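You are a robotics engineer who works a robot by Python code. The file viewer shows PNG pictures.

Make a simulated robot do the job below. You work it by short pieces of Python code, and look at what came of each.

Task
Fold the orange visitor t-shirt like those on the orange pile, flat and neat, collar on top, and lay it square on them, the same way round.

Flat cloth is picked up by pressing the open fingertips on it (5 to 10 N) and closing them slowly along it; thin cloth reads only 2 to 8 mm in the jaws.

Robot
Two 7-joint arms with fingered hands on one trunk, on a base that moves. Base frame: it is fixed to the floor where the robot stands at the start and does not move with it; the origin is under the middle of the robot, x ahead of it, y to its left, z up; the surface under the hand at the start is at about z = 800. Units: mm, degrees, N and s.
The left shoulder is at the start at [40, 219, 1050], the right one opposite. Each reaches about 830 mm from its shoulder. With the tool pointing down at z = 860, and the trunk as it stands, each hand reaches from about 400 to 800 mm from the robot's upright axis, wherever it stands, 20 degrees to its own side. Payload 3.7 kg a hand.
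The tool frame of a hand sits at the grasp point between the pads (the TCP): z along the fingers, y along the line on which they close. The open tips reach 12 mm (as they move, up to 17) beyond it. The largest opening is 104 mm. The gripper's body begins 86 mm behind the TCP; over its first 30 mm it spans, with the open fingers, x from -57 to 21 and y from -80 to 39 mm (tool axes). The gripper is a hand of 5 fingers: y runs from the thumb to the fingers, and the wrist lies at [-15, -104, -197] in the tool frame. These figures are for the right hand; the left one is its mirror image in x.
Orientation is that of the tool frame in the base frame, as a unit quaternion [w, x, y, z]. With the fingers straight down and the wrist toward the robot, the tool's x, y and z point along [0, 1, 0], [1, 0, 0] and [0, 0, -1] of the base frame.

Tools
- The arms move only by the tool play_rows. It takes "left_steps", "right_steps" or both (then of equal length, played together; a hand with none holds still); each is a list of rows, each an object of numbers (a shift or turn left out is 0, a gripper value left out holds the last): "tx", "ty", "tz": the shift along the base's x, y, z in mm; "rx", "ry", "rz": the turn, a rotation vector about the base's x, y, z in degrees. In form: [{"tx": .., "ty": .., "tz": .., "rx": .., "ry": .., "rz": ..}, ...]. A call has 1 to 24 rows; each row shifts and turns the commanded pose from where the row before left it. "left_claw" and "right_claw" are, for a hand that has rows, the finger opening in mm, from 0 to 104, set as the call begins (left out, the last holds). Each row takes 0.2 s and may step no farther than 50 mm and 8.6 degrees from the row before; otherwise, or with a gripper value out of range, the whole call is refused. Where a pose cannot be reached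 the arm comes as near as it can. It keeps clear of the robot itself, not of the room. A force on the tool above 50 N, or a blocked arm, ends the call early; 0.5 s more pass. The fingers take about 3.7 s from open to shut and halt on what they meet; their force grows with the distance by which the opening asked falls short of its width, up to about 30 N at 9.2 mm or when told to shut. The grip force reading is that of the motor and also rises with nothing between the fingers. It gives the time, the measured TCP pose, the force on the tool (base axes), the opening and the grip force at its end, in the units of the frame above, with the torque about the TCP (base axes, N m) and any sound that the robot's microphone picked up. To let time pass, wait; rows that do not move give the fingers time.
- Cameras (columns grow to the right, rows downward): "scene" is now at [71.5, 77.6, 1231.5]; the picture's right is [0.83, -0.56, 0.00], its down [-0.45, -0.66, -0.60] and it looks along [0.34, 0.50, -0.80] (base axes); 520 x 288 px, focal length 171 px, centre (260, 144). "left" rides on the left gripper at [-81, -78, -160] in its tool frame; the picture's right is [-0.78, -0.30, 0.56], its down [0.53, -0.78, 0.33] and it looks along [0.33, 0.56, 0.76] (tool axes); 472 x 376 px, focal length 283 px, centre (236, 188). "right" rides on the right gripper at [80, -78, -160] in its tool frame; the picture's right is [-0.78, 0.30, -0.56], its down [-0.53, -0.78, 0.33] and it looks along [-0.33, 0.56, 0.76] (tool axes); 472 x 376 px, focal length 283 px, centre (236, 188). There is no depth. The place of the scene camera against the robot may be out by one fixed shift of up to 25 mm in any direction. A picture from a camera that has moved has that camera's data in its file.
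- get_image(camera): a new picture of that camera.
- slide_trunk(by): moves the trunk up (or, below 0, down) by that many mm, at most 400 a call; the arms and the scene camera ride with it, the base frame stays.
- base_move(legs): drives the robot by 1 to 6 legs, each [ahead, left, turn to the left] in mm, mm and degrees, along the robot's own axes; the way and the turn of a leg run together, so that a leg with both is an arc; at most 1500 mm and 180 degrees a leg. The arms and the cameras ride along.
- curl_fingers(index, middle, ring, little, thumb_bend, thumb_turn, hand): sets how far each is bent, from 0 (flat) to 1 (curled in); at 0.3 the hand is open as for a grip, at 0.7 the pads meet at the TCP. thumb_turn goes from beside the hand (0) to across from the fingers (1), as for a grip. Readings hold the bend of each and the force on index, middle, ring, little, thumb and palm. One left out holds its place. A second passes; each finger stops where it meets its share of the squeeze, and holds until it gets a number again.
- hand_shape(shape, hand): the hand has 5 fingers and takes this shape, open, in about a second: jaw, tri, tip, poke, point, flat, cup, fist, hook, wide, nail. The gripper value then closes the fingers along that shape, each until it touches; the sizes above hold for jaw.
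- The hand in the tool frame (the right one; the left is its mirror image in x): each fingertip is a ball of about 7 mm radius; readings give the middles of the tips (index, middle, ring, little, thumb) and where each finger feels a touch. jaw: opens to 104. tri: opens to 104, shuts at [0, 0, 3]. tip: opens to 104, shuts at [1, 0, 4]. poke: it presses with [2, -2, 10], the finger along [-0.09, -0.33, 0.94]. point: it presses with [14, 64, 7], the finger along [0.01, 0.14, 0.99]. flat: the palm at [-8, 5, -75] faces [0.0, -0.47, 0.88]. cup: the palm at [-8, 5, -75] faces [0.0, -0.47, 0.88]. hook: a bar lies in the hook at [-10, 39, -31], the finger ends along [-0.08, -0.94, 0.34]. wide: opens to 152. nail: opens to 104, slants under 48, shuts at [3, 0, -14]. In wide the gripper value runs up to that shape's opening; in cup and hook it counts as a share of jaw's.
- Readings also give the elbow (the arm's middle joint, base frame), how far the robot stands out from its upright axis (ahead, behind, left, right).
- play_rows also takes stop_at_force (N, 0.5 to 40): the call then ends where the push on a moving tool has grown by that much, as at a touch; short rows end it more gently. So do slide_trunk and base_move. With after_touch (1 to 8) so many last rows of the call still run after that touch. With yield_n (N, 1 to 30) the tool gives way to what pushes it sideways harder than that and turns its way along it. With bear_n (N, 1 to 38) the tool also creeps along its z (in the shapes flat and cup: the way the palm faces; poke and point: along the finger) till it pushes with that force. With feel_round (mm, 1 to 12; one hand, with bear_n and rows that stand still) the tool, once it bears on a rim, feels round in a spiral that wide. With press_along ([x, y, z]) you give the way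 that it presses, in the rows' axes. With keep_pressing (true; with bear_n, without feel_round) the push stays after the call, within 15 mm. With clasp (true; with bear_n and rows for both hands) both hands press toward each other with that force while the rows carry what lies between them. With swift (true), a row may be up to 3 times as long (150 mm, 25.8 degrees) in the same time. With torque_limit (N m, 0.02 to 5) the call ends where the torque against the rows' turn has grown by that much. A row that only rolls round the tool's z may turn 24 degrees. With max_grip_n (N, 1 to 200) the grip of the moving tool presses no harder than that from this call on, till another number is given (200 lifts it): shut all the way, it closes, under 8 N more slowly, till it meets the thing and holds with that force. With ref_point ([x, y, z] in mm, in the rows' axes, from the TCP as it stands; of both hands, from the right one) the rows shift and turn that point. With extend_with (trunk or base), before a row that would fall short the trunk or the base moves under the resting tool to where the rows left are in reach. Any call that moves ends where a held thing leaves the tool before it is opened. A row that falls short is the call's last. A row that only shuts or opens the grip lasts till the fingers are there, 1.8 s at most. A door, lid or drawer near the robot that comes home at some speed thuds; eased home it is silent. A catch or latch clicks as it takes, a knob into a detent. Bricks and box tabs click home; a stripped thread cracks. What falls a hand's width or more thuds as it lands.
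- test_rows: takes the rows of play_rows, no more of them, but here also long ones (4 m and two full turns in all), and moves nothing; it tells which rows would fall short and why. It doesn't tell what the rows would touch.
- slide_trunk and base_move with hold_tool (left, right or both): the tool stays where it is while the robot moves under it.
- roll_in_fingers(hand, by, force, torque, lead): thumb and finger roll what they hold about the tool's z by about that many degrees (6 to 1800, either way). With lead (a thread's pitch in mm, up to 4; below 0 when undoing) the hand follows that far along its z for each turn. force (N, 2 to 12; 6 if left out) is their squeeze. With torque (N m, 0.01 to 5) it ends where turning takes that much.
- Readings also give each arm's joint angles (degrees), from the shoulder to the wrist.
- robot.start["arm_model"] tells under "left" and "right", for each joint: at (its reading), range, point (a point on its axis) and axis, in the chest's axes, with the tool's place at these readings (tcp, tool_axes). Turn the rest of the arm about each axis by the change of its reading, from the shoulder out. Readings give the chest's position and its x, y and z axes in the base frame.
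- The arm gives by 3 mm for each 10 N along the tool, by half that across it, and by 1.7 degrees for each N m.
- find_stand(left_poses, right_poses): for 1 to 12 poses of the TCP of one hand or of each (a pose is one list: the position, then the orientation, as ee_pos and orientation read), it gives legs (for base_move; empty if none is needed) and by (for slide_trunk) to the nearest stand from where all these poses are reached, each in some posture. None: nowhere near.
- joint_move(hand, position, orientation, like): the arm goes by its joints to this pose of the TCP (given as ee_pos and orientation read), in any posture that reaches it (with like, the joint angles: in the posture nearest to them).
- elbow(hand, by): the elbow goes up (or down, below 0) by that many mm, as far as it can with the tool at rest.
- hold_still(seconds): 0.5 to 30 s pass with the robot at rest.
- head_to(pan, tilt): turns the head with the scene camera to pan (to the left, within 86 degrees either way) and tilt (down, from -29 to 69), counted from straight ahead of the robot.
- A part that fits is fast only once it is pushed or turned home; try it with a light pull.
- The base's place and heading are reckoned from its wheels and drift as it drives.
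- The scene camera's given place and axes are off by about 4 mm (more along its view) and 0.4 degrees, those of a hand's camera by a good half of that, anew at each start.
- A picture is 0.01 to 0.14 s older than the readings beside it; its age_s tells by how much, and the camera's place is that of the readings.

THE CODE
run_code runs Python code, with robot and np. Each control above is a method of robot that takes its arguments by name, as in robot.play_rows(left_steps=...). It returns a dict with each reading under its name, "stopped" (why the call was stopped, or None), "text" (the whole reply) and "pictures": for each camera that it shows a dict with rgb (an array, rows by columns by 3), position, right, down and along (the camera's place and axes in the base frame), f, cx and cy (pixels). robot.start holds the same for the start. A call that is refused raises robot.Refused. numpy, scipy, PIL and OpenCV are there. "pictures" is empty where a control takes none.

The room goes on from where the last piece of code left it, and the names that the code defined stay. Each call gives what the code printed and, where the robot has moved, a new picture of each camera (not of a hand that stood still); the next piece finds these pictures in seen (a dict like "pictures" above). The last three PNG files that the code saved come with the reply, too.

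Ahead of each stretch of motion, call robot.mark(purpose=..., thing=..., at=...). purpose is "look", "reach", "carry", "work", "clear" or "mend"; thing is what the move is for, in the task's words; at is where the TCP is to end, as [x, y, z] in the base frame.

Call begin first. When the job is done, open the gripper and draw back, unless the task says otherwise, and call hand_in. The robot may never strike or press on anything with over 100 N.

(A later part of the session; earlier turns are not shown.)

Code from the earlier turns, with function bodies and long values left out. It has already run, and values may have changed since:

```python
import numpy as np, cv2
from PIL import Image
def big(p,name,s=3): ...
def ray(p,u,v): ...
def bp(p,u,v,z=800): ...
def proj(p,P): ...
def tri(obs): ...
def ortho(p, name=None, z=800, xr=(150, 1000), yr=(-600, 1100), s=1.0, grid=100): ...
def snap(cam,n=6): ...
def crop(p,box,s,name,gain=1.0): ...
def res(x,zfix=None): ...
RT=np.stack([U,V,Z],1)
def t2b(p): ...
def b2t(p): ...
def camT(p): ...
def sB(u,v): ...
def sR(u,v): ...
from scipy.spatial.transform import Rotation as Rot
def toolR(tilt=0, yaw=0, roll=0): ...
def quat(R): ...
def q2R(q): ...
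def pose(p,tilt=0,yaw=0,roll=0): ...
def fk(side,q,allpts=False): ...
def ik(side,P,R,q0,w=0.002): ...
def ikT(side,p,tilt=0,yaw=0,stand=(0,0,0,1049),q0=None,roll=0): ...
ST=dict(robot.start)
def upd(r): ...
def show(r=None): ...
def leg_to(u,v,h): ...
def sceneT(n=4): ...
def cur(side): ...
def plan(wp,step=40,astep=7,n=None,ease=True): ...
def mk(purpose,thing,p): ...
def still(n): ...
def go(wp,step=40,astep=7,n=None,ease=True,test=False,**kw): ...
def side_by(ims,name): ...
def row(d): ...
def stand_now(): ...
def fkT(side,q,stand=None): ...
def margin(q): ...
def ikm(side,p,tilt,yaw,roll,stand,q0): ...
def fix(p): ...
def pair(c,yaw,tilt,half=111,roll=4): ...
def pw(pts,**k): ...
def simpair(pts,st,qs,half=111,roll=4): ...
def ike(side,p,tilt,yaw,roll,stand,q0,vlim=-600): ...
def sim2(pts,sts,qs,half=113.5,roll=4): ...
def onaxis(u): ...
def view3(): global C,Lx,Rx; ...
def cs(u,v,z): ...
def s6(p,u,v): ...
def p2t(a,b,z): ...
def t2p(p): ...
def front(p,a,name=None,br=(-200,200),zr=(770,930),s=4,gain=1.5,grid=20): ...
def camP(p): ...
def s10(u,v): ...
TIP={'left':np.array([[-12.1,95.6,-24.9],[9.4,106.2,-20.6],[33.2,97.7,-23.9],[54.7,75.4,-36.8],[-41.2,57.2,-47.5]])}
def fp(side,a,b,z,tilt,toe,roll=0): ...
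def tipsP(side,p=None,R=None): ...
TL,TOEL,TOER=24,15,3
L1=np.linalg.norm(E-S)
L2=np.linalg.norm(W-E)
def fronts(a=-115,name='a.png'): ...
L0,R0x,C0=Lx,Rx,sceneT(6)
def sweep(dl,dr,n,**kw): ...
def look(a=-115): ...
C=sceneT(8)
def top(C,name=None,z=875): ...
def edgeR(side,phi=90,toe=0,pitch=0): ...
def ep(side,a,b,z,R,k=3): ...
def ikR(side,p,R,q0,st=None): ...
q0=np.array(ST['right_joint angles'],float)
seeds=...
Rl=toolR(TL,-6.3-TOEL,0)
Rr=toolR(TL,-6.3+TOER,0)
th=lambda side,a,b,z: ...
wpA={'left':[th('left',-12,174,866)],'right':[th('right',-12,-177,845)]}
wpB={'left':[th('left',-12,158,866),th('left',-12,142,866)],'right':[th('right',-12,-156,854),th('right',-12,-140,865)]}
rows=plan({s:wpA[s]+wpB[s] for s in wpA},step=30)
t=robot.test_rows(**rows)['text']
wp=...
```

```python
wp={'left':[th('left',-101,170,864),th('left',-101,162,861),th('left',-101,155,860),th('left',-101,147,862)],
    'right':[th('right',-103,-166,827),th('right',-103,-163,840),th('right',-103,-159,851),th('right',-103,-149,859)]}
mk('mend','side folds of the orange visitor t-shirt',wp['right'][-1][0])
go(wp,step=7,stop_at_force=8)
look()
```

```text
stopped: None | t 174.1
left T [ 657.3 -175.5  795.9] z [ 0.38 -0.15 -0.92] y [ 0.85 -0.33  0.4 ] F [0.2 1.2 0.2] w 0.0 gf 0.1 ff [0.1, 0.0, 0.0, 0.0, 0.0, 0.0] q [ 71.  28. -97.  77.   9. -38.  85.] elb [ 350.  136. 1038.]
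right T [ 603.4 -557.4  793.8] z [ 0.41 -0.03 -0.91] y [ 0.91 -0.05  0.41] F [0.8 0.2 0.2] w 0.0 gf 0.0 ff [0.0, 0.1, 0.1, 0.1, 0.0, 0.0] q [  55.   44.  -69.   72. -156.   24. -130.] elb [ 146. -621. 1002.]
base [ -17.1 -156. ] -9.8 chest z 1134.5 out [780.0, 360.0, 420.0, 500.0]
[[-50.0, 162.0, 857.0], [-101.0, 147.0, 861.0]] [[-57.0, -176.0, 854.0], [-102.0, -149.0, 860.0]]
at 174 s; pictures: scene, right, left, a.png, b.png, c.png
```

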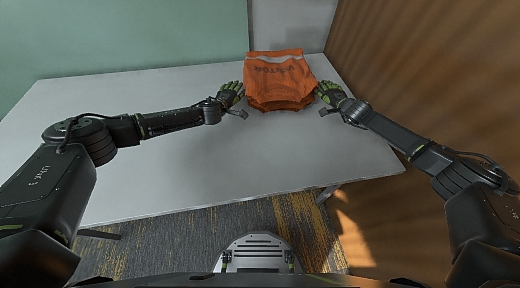

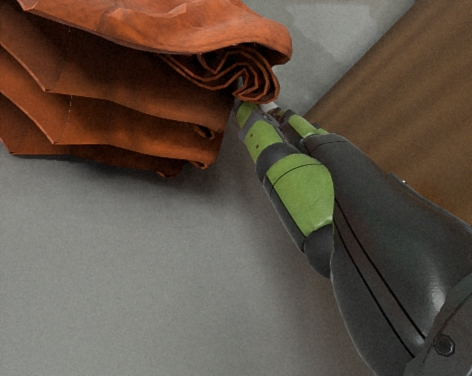

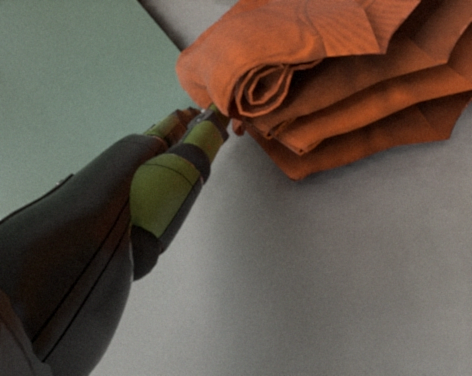

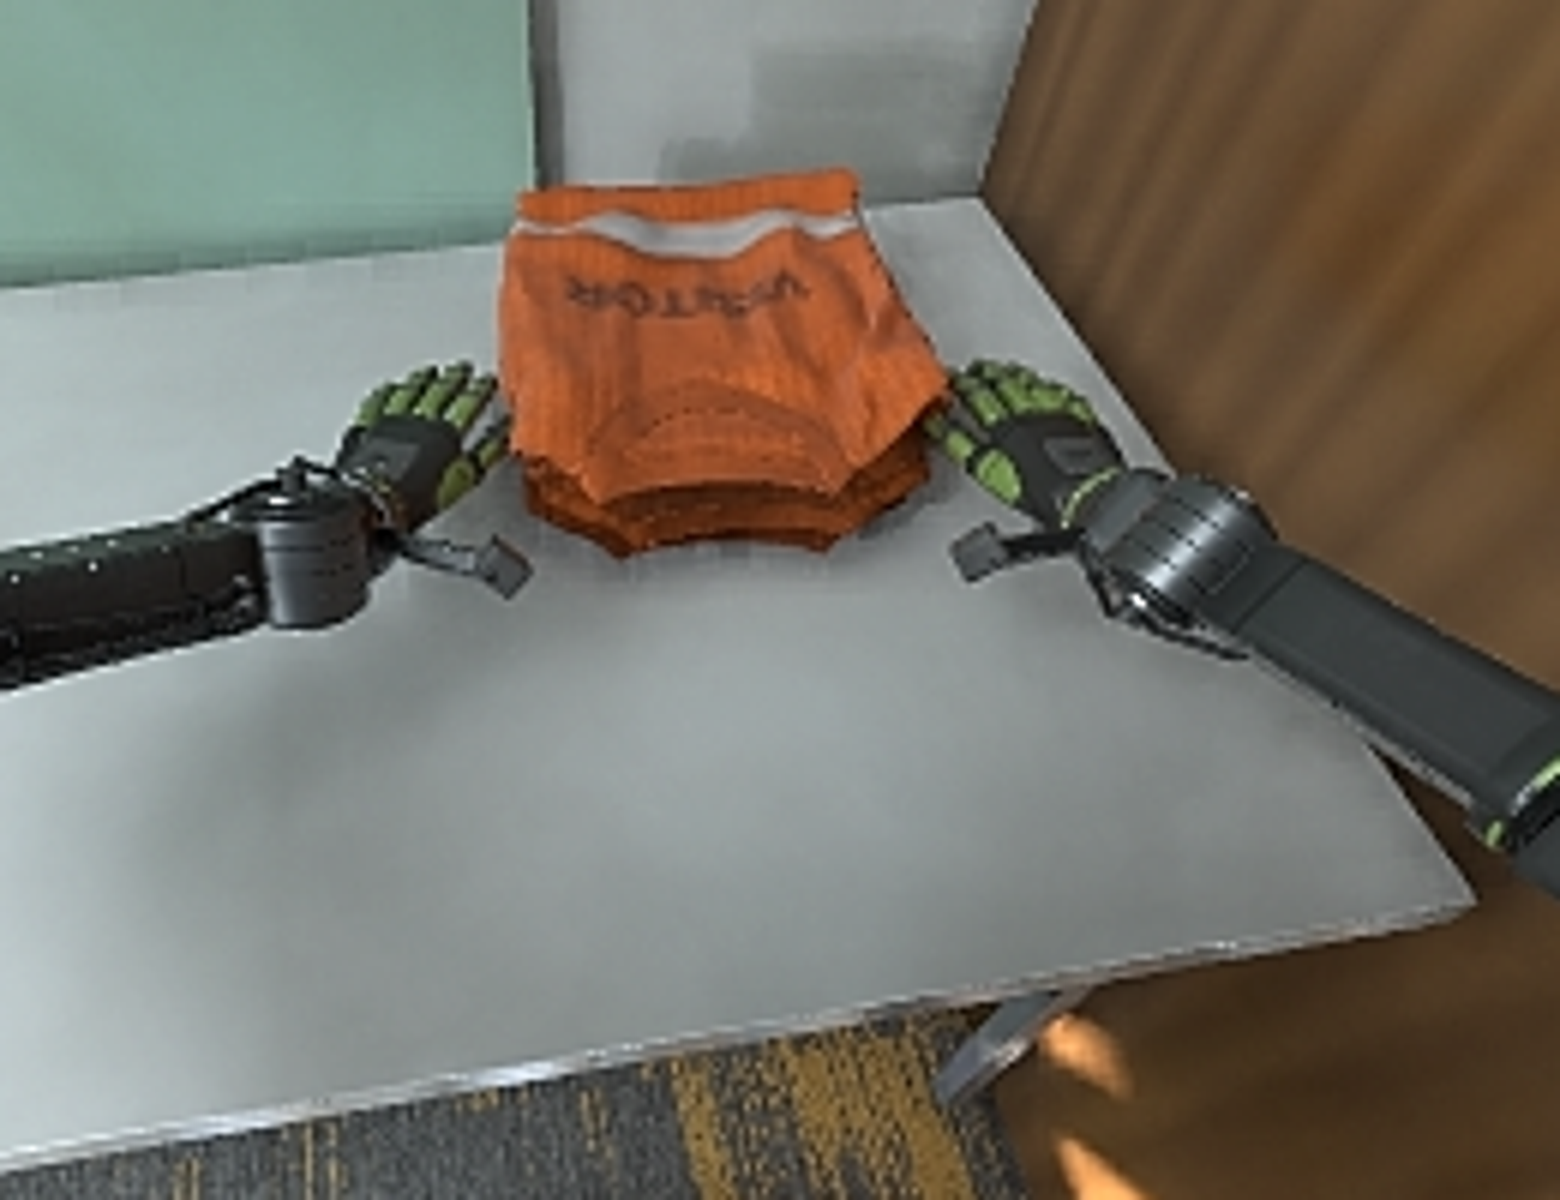

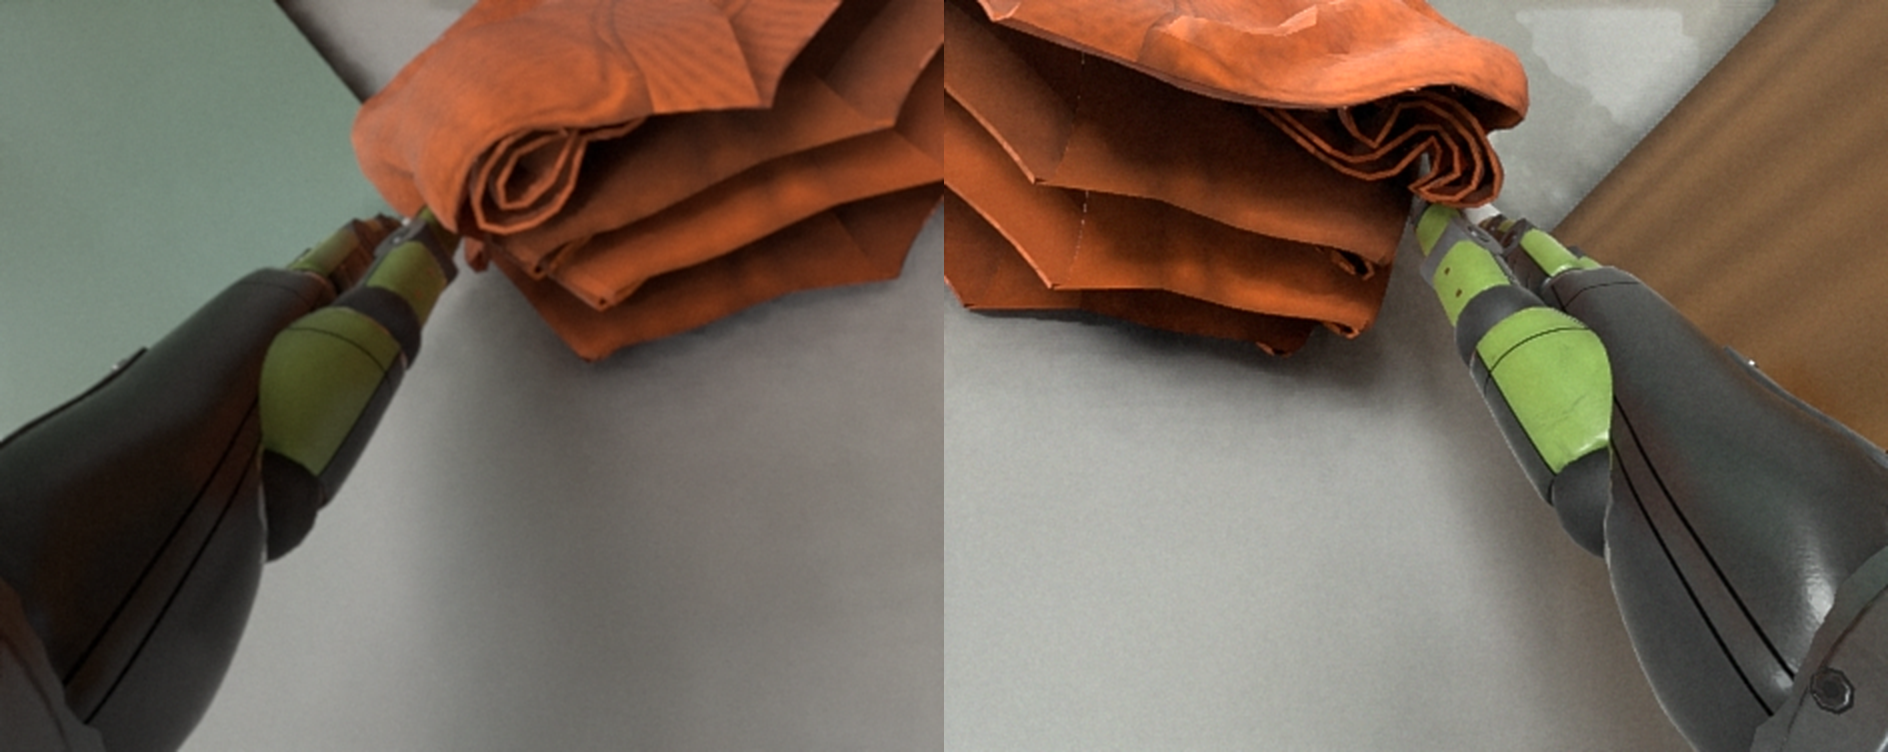

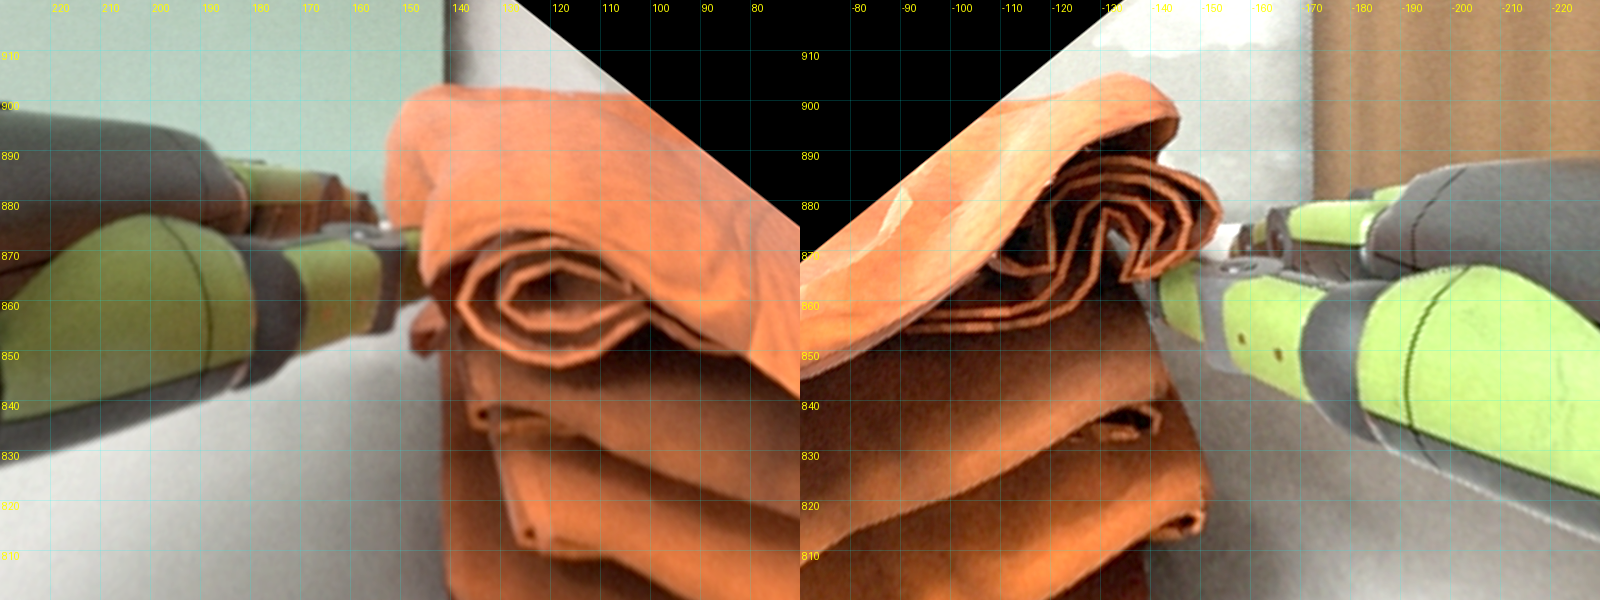

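```python
wp={'left':[th('left',-101,141,864),th('left',-101,135,866)],
    'right':[th('right',-104,-139,865),th('right',-106,-125,867)]}
mk('mend','side folds of the orange visitor t-shirt',wp['right'][-1][0])
go(wp,step=7,stop_at_force=8)
look()
```

```text
stopped: None | t 175.8
left T [ 656.3 -187.4  800.6] z [ 0.38 -0.15 -0.91] y [ 0.85 -0.33  0.41] F [0.2 0.3 0.5] w 0.0 gf 0.0 ff [0.0, 0.0, 0.1, 0.0, 0.1, 0.0] q [ 71.  27. -97.  77.   9. -39.  85.] elb [ 351.  128. 1037.]
right T [ 602.1 -532.3  801. ] z [ 0.41 -0.03 -0.91] y [ 0.91 -0.05  0.41] F [0.9 0.3 0.2] w 0.0 gf 0.1 ff [0.1, 0.1, 0.0, 0.0, 0.0, 0.0] q [  54.   43.  -67.   76. -160.   29. -127.] elb [ 147. -617.  997.]
base [ -17.2 -156.1] -9.8 chest z 1134.4 out [780.0, 360.0, 420.0, 500.0]
[[-50.0, 150.0, 863.0], [-101.0, 135.0, 866.0]] [[-61.0, -151.0, 862.0], [-106.0, -125.0, 867.0]]
at 176 s; pictures: scene, right, left, a.png, b.png, c.png
```

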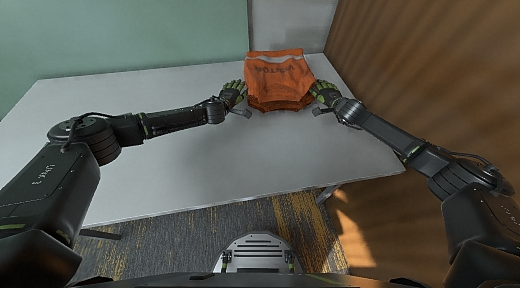

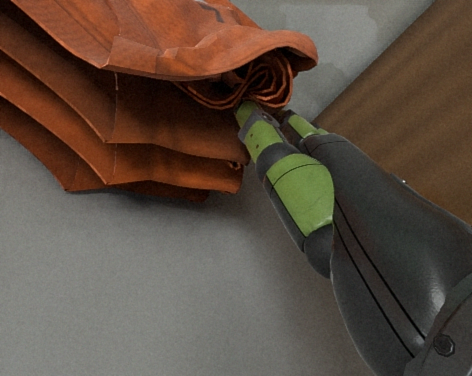

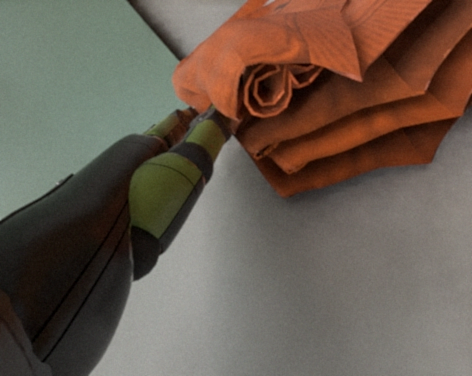

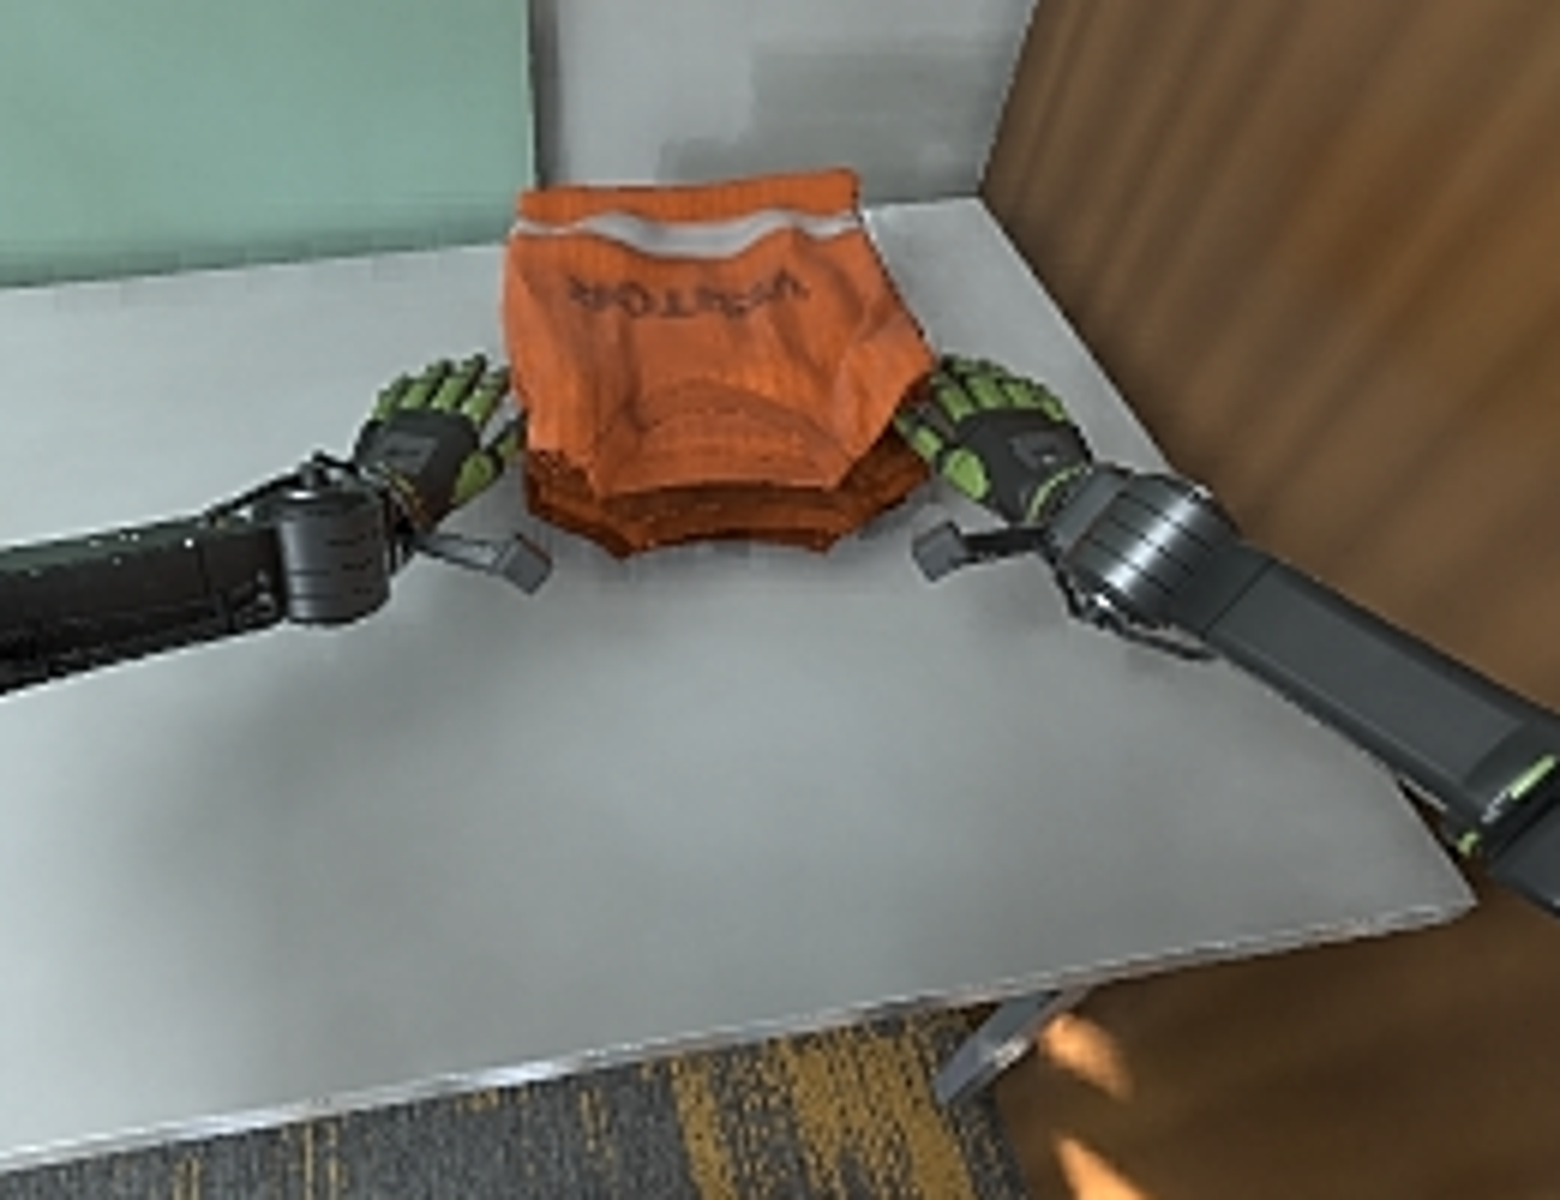

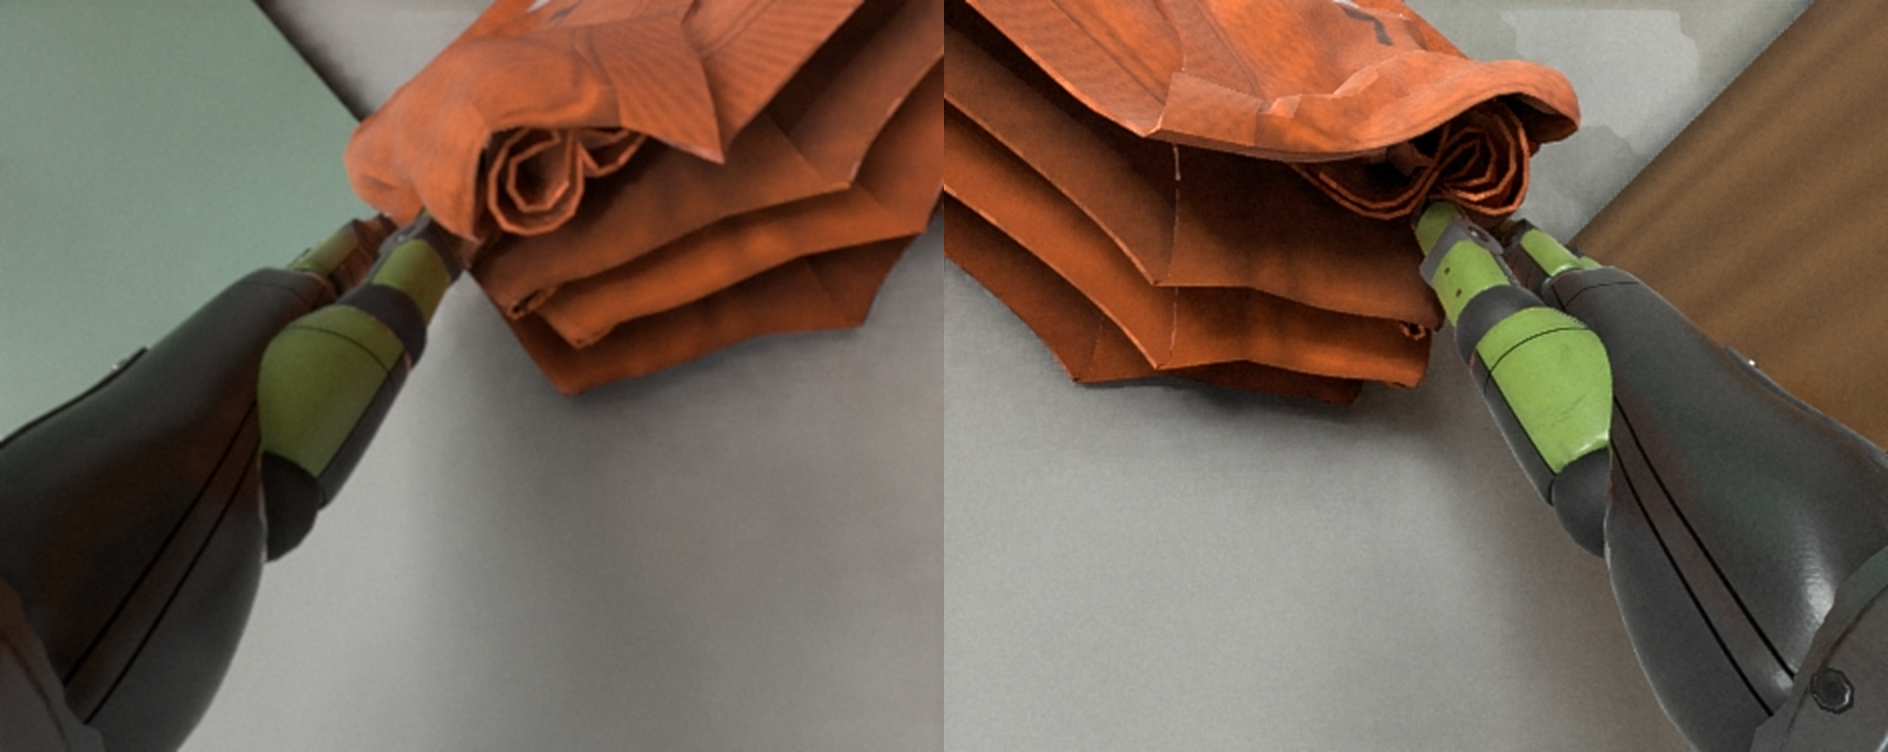

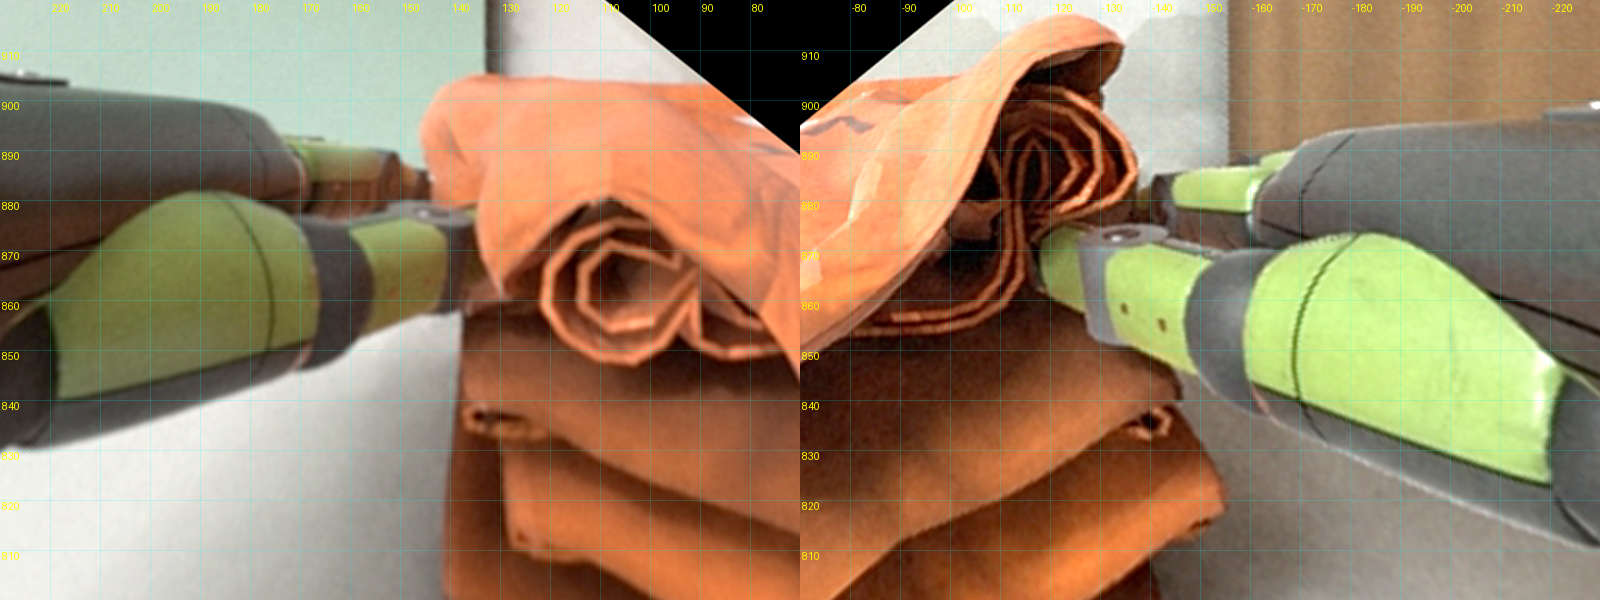

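```python
wp={'left':[th('left',-102,137,866),th('left',-103,150,865),th('left',-112,182,868)],
    'right':[th('right',-122,-125,867),th('right',-134,-131,866),th('right',-138,-178,868)]}
mk('mend','side folds of the orange visitor t-shirt',wp['right'][-1][0])
go(wp,step=9)
look()
side_by([top(C0),top(C)],'a.png')
```

```text
stopped: None | t 178.2
left T [ 649.5 -139.6  802.8] z [ 0.38 -0.15 -0.91] y [ 0.85 -0.33  0.41] F [0.1 0.2 0.3] w 0.0 gf 0.1 ff [0.0, 0.1, 0.0, 0.0, 0.0, 0.0] q [ 71.  35. -97.  83.   8. -37.  85.] elb [ 339.  170. 1044.]
right T [ 564.3 -581.5  802.4] z [ 0.41 -0.02 -0.91] y [ 0.91 -0.06  0.41] F [0.7 0.5 0.3] w 0.0 gf 0.1 ff [0.0, 0.0, 0.0, 0.0, 0.1, 0.0] q [  52.   53.  -68.   81. -155.   24. -128.] elb [ 108. -648. 1013.]
base [ -17.1 -156. ] -9.8 chest z 1134.3 out [760.0, 360.0, 460.0, 530.0]
[[-62.0, 197.0, 865.0], [-113.0, 182.0, 868.0]] [[-93.0, -205.0, 863.0], [-138.0, -178.0, 869.0]]
at 178 s; pictures: scene, right, left, b.png, c.png, a.png
```

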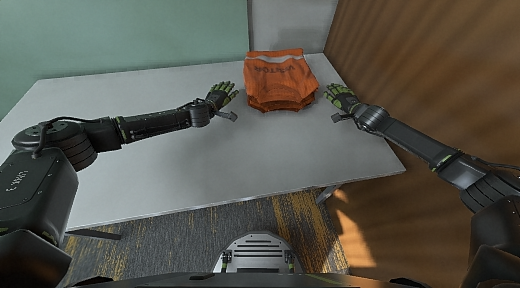

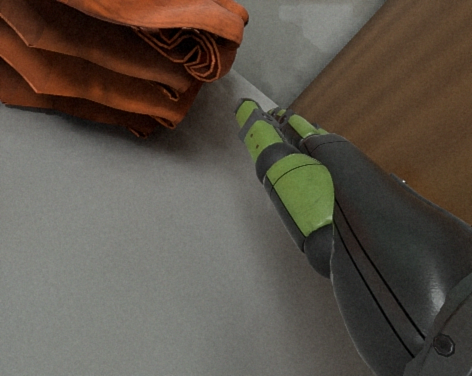

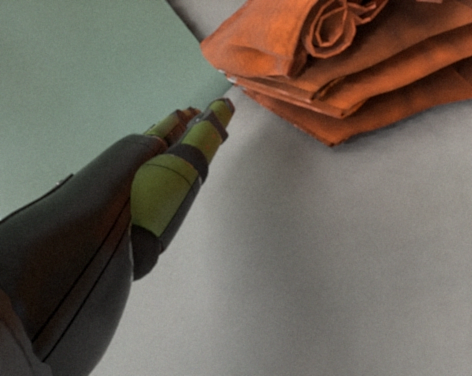

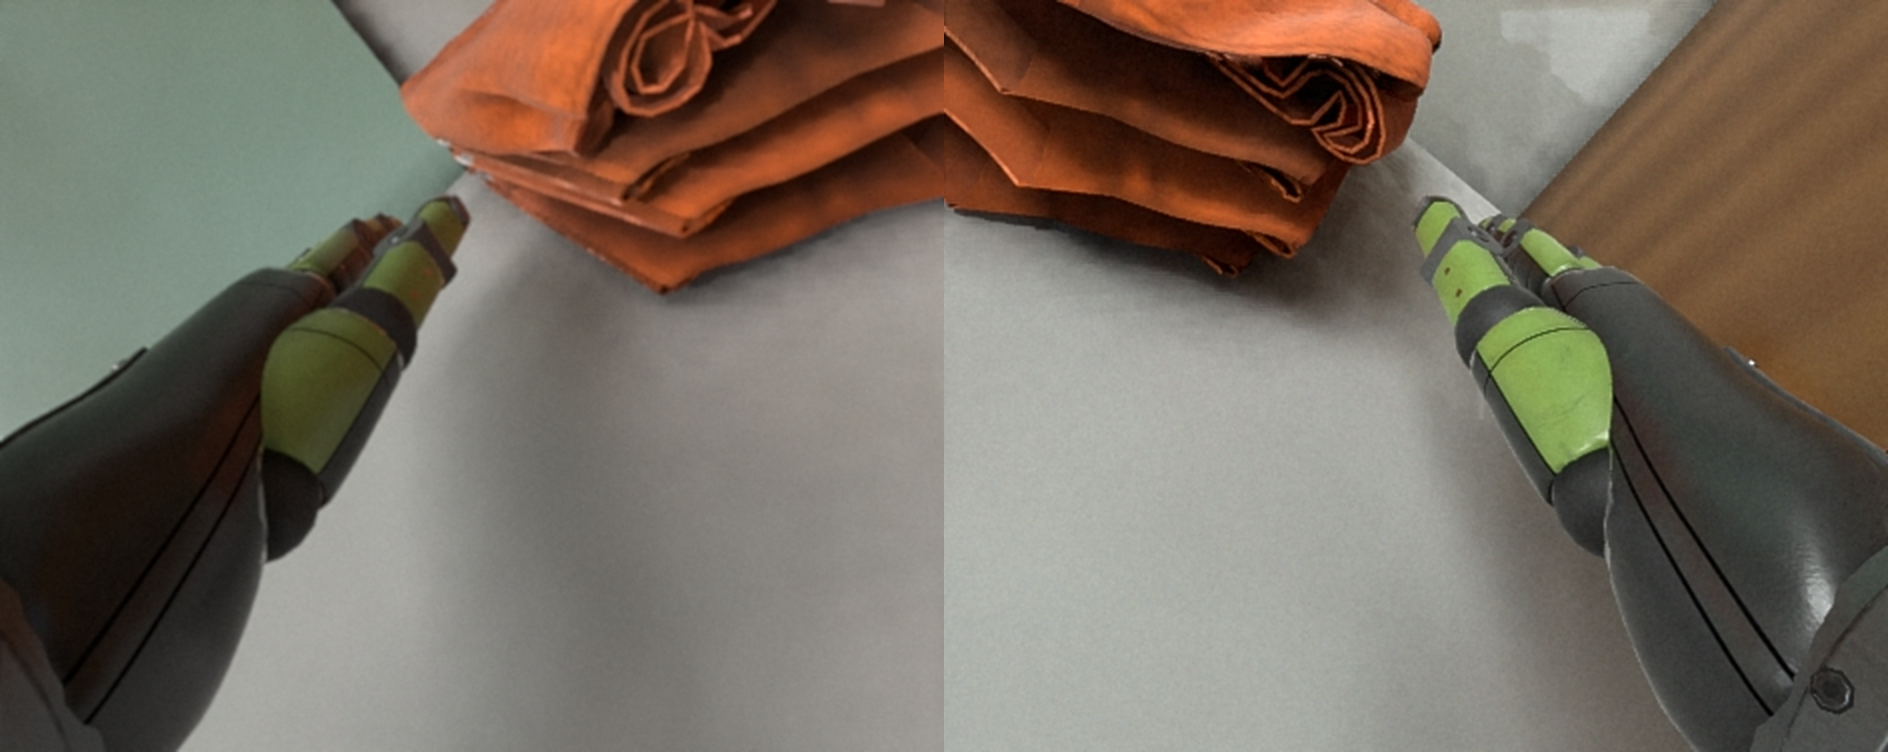

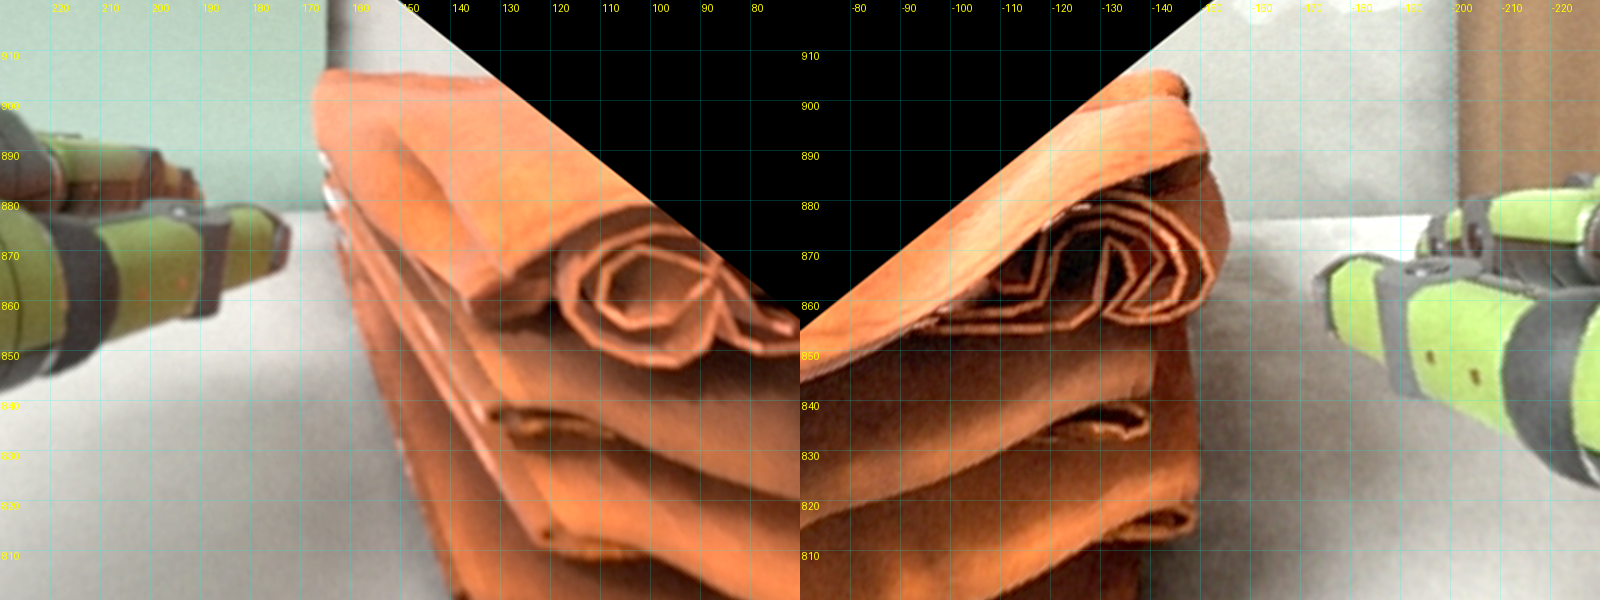

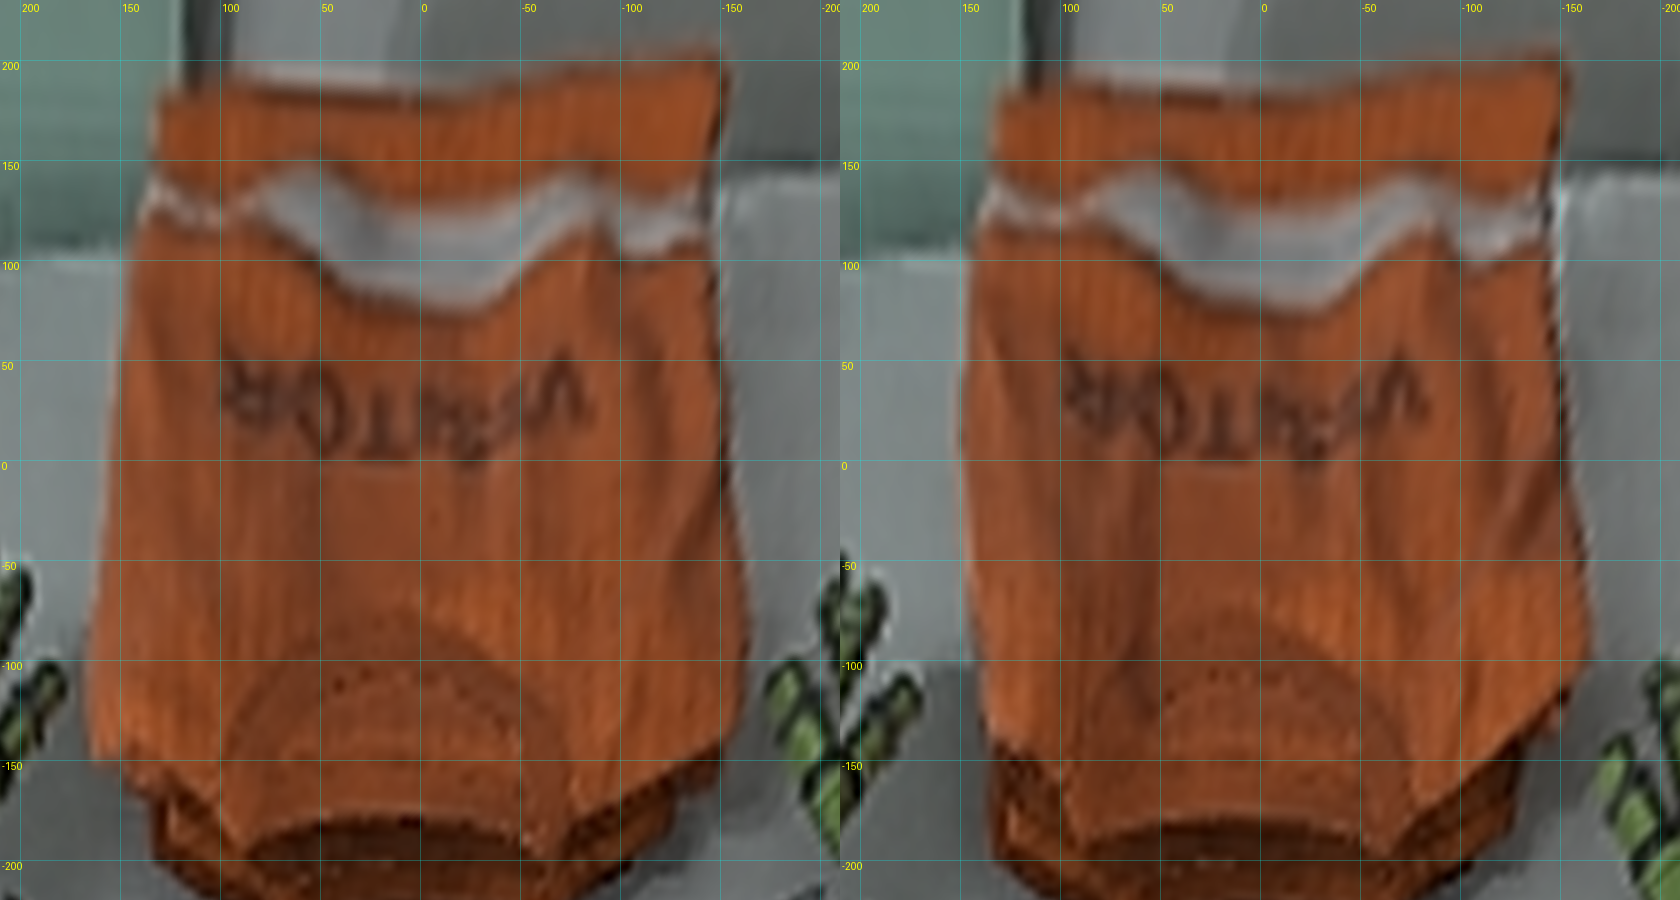

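```python
C=sceneT(10); Lx=camT(snap('left',6)); Rx=camT(snap('right',6))
crop(C,(225,35,335,125),12,'a.png',1.25)
print('cams P',t2p(Lx['position']).round(),t2p(Rx['position']).round(),t2p(C['position']).round())
side_by([Image.fromarray(Lx['rgb'][:190,170:]).resize((906,570),Image.LANCZOS),Image.fromarray(np.clip(Rx['rgb'][:190,:302]*1.6,0,255).astype(np.uint8)).resize((906,570),Image.LANCZOS)],'b.png')
```

```text
cams P [-286.  185.  917.] [-310. -149.  916.] [-682.  119. 1329.]
at 178 s; pictures: a.png, b.png
```

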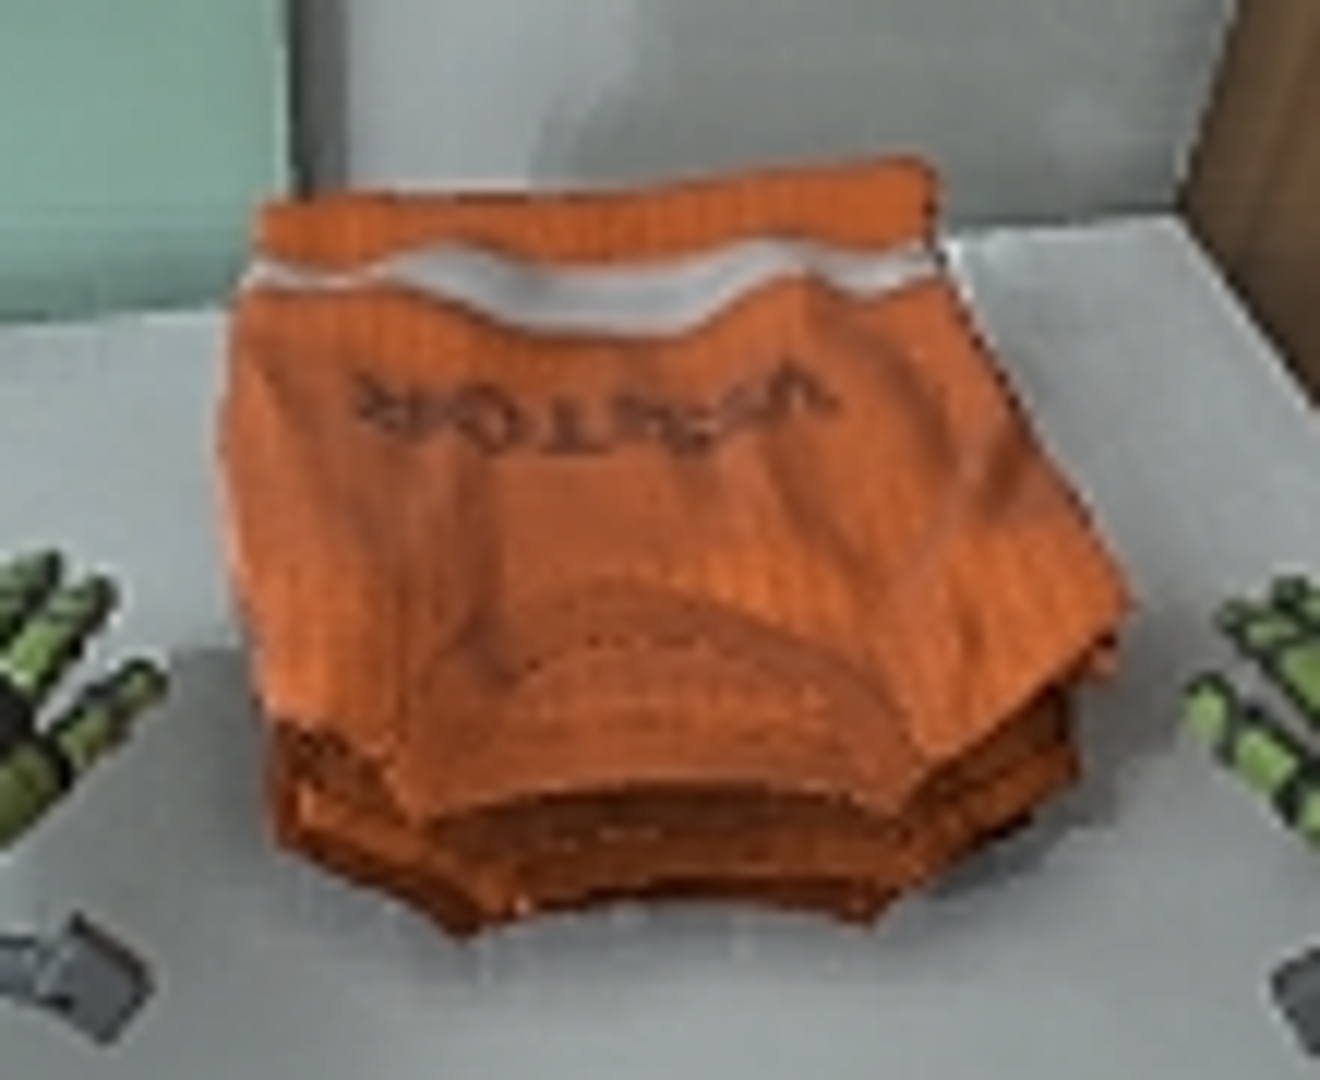

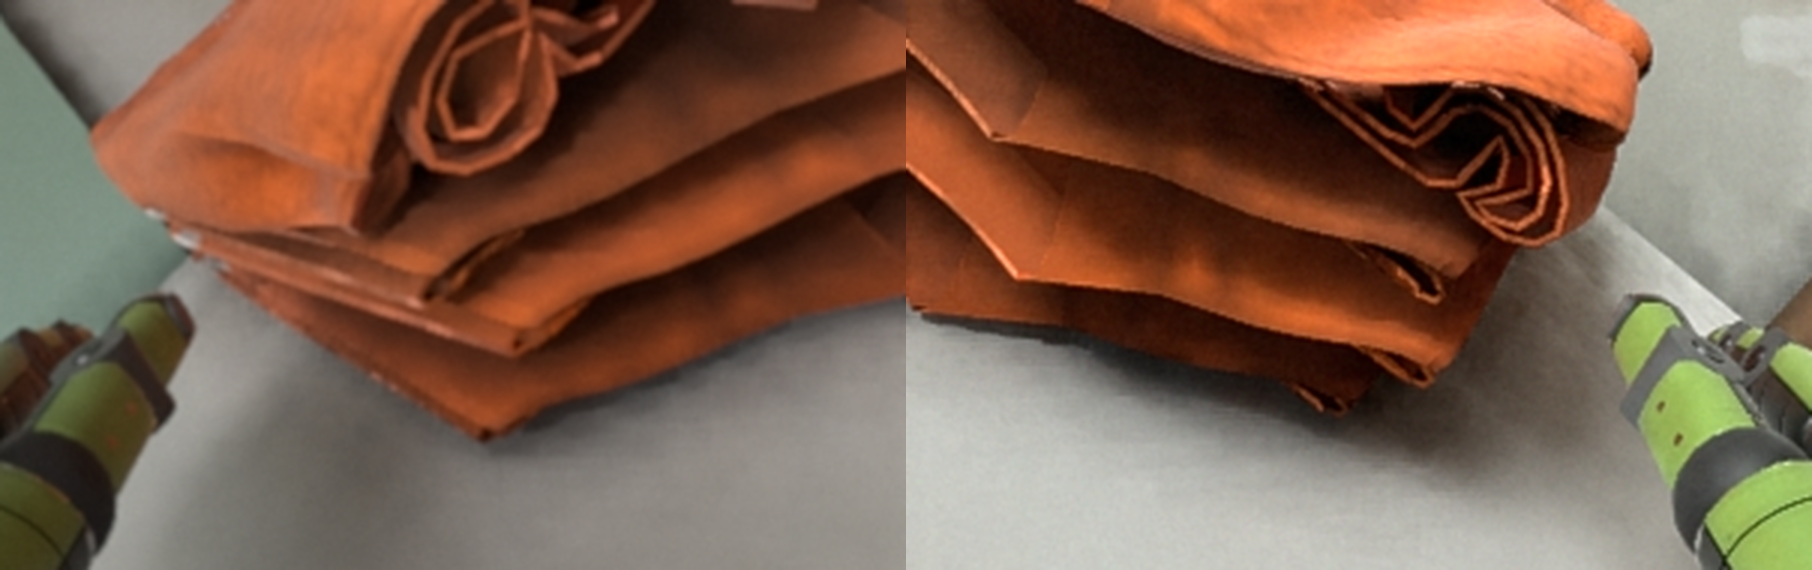

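```python
pl,Rl_=cur('left'); pr,Rr_=cur('right')
wp={'left':[(pl+[-8,8,45],toolR(25,-21)),(pl+[-55,40,125],toolR(28,-16)),(np.array([520,-50,1000.]),toolR(30,-10))],
    'right':[(pr+[8,12,48],toolR(24,-3)),(pr+[-5,85,125],toolR(22,-3)),(np.array([495,-410,995.]),toolR(20,-3))]}
rows=plan(wp,step=35)
st=stand_now(); q=np.array(ST['right_joint angles'],float); S=fkT('right',q,st)[2][1]
p,R=cur('right'); Wt=np.array([-15,-104,-197.])
for r in rows['right_steps']:
    p=p+b2t([r['tx'],r['ty'],r['tz']]); R=Rot.from_rotvec(np.radians([r['rx'],r['ry'],r['rz']])).as_matrix()@R
    W=p+RT.T@R@Wt; d=np.linalg.norm(W-S); n=(W-S)/d; x=(d*d+L1*L1-L2*L2)/(2*d); rr=np.sqrt(L1*L1-x*x)
    q,e=ikR('right',p,R,q)
    print(p.round(),'worst elbow v %.0f'%((S+n*x)[1]-rr*np.sqrt(1-n[1]**2)),'thumb',tipsP('right',p,R)[4].round(),q.round(),round(e))
print(robot.test_rows(**rows)['text'])
```

```text
[ 568. -579.  818.] worst elbow v -660 thumb [-135. -175.  885.] [  51.   52.  -64.   82. -152.   27. -133.] 0
[ 572. -570.  848.] worst elbow v -662 thumb [-132. -166.  914.] [  55.   53.  -65.   85. -149.   31. -134.] 0
[ 571. -555.  874.] worst elbow v -663 thumb [-134. -151.  939.] [  57.   53.  -65.   89. -148.   36. -134.] 0
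[ 567. -532.  897.] worst elbow v -663 thumb [-140. -128.  962.] [  59.   53.  -64.   94. -148.   43. -133.] 0
[ 562. -507.  918.] worst elbow v -661 thumb [-147. -104.  983.] [  61.   52.  -64.   98. -148.   49. -131.] 0
[ 555. -485.  937.] worst elbow v -659 thumb [-156.  -83. 1002.] [  63.   51.  -63.  102. -147.   55. -130.] 0
[ 543. -464.  956.] worst elbow v -657 thumb [-170.  -63. 1020.] [  65.   50.  -63.  106. -147.   61. -128.] 0
[ 526. -442.  973.] worst elbow v -656 thumb [-188.  -43. 1036.] [  66.   49.  -63.  111. -146.   67. -125.] 0
[ 506. -421.  988.] worst elbow v -655 thumb [-210.  -24. 1052.] [  68.   48.  -62.  116. -146.   73. -123.] 0
[ 495. -410.  995.] worst elbow v -653 thumb [-222.  -14. 1058.] [  69.   48.  -62.  119. -145.   76. -121.] 0
every row is in reach
left fingertips at the last pose, as now bent (base frame): [[581.0, 117.0, 1069.0], [589.0, 141.0, 1069.0], [577.0, 162.0, 1069.0], [549.0, 179.0, 1069.0], [541.0, 82.0, 1069.0]]
right fingertips at the last pose, as now bent (base frame): [[676.0, -197.0, 1050.0], [692.0, -217.0, 1049.0], [690.0, -240.0, 1051.0], [671.0, -268.0, 1055.0], [625.0, -181.0, 1059.0]]
at 178 s; pictures: scene
```

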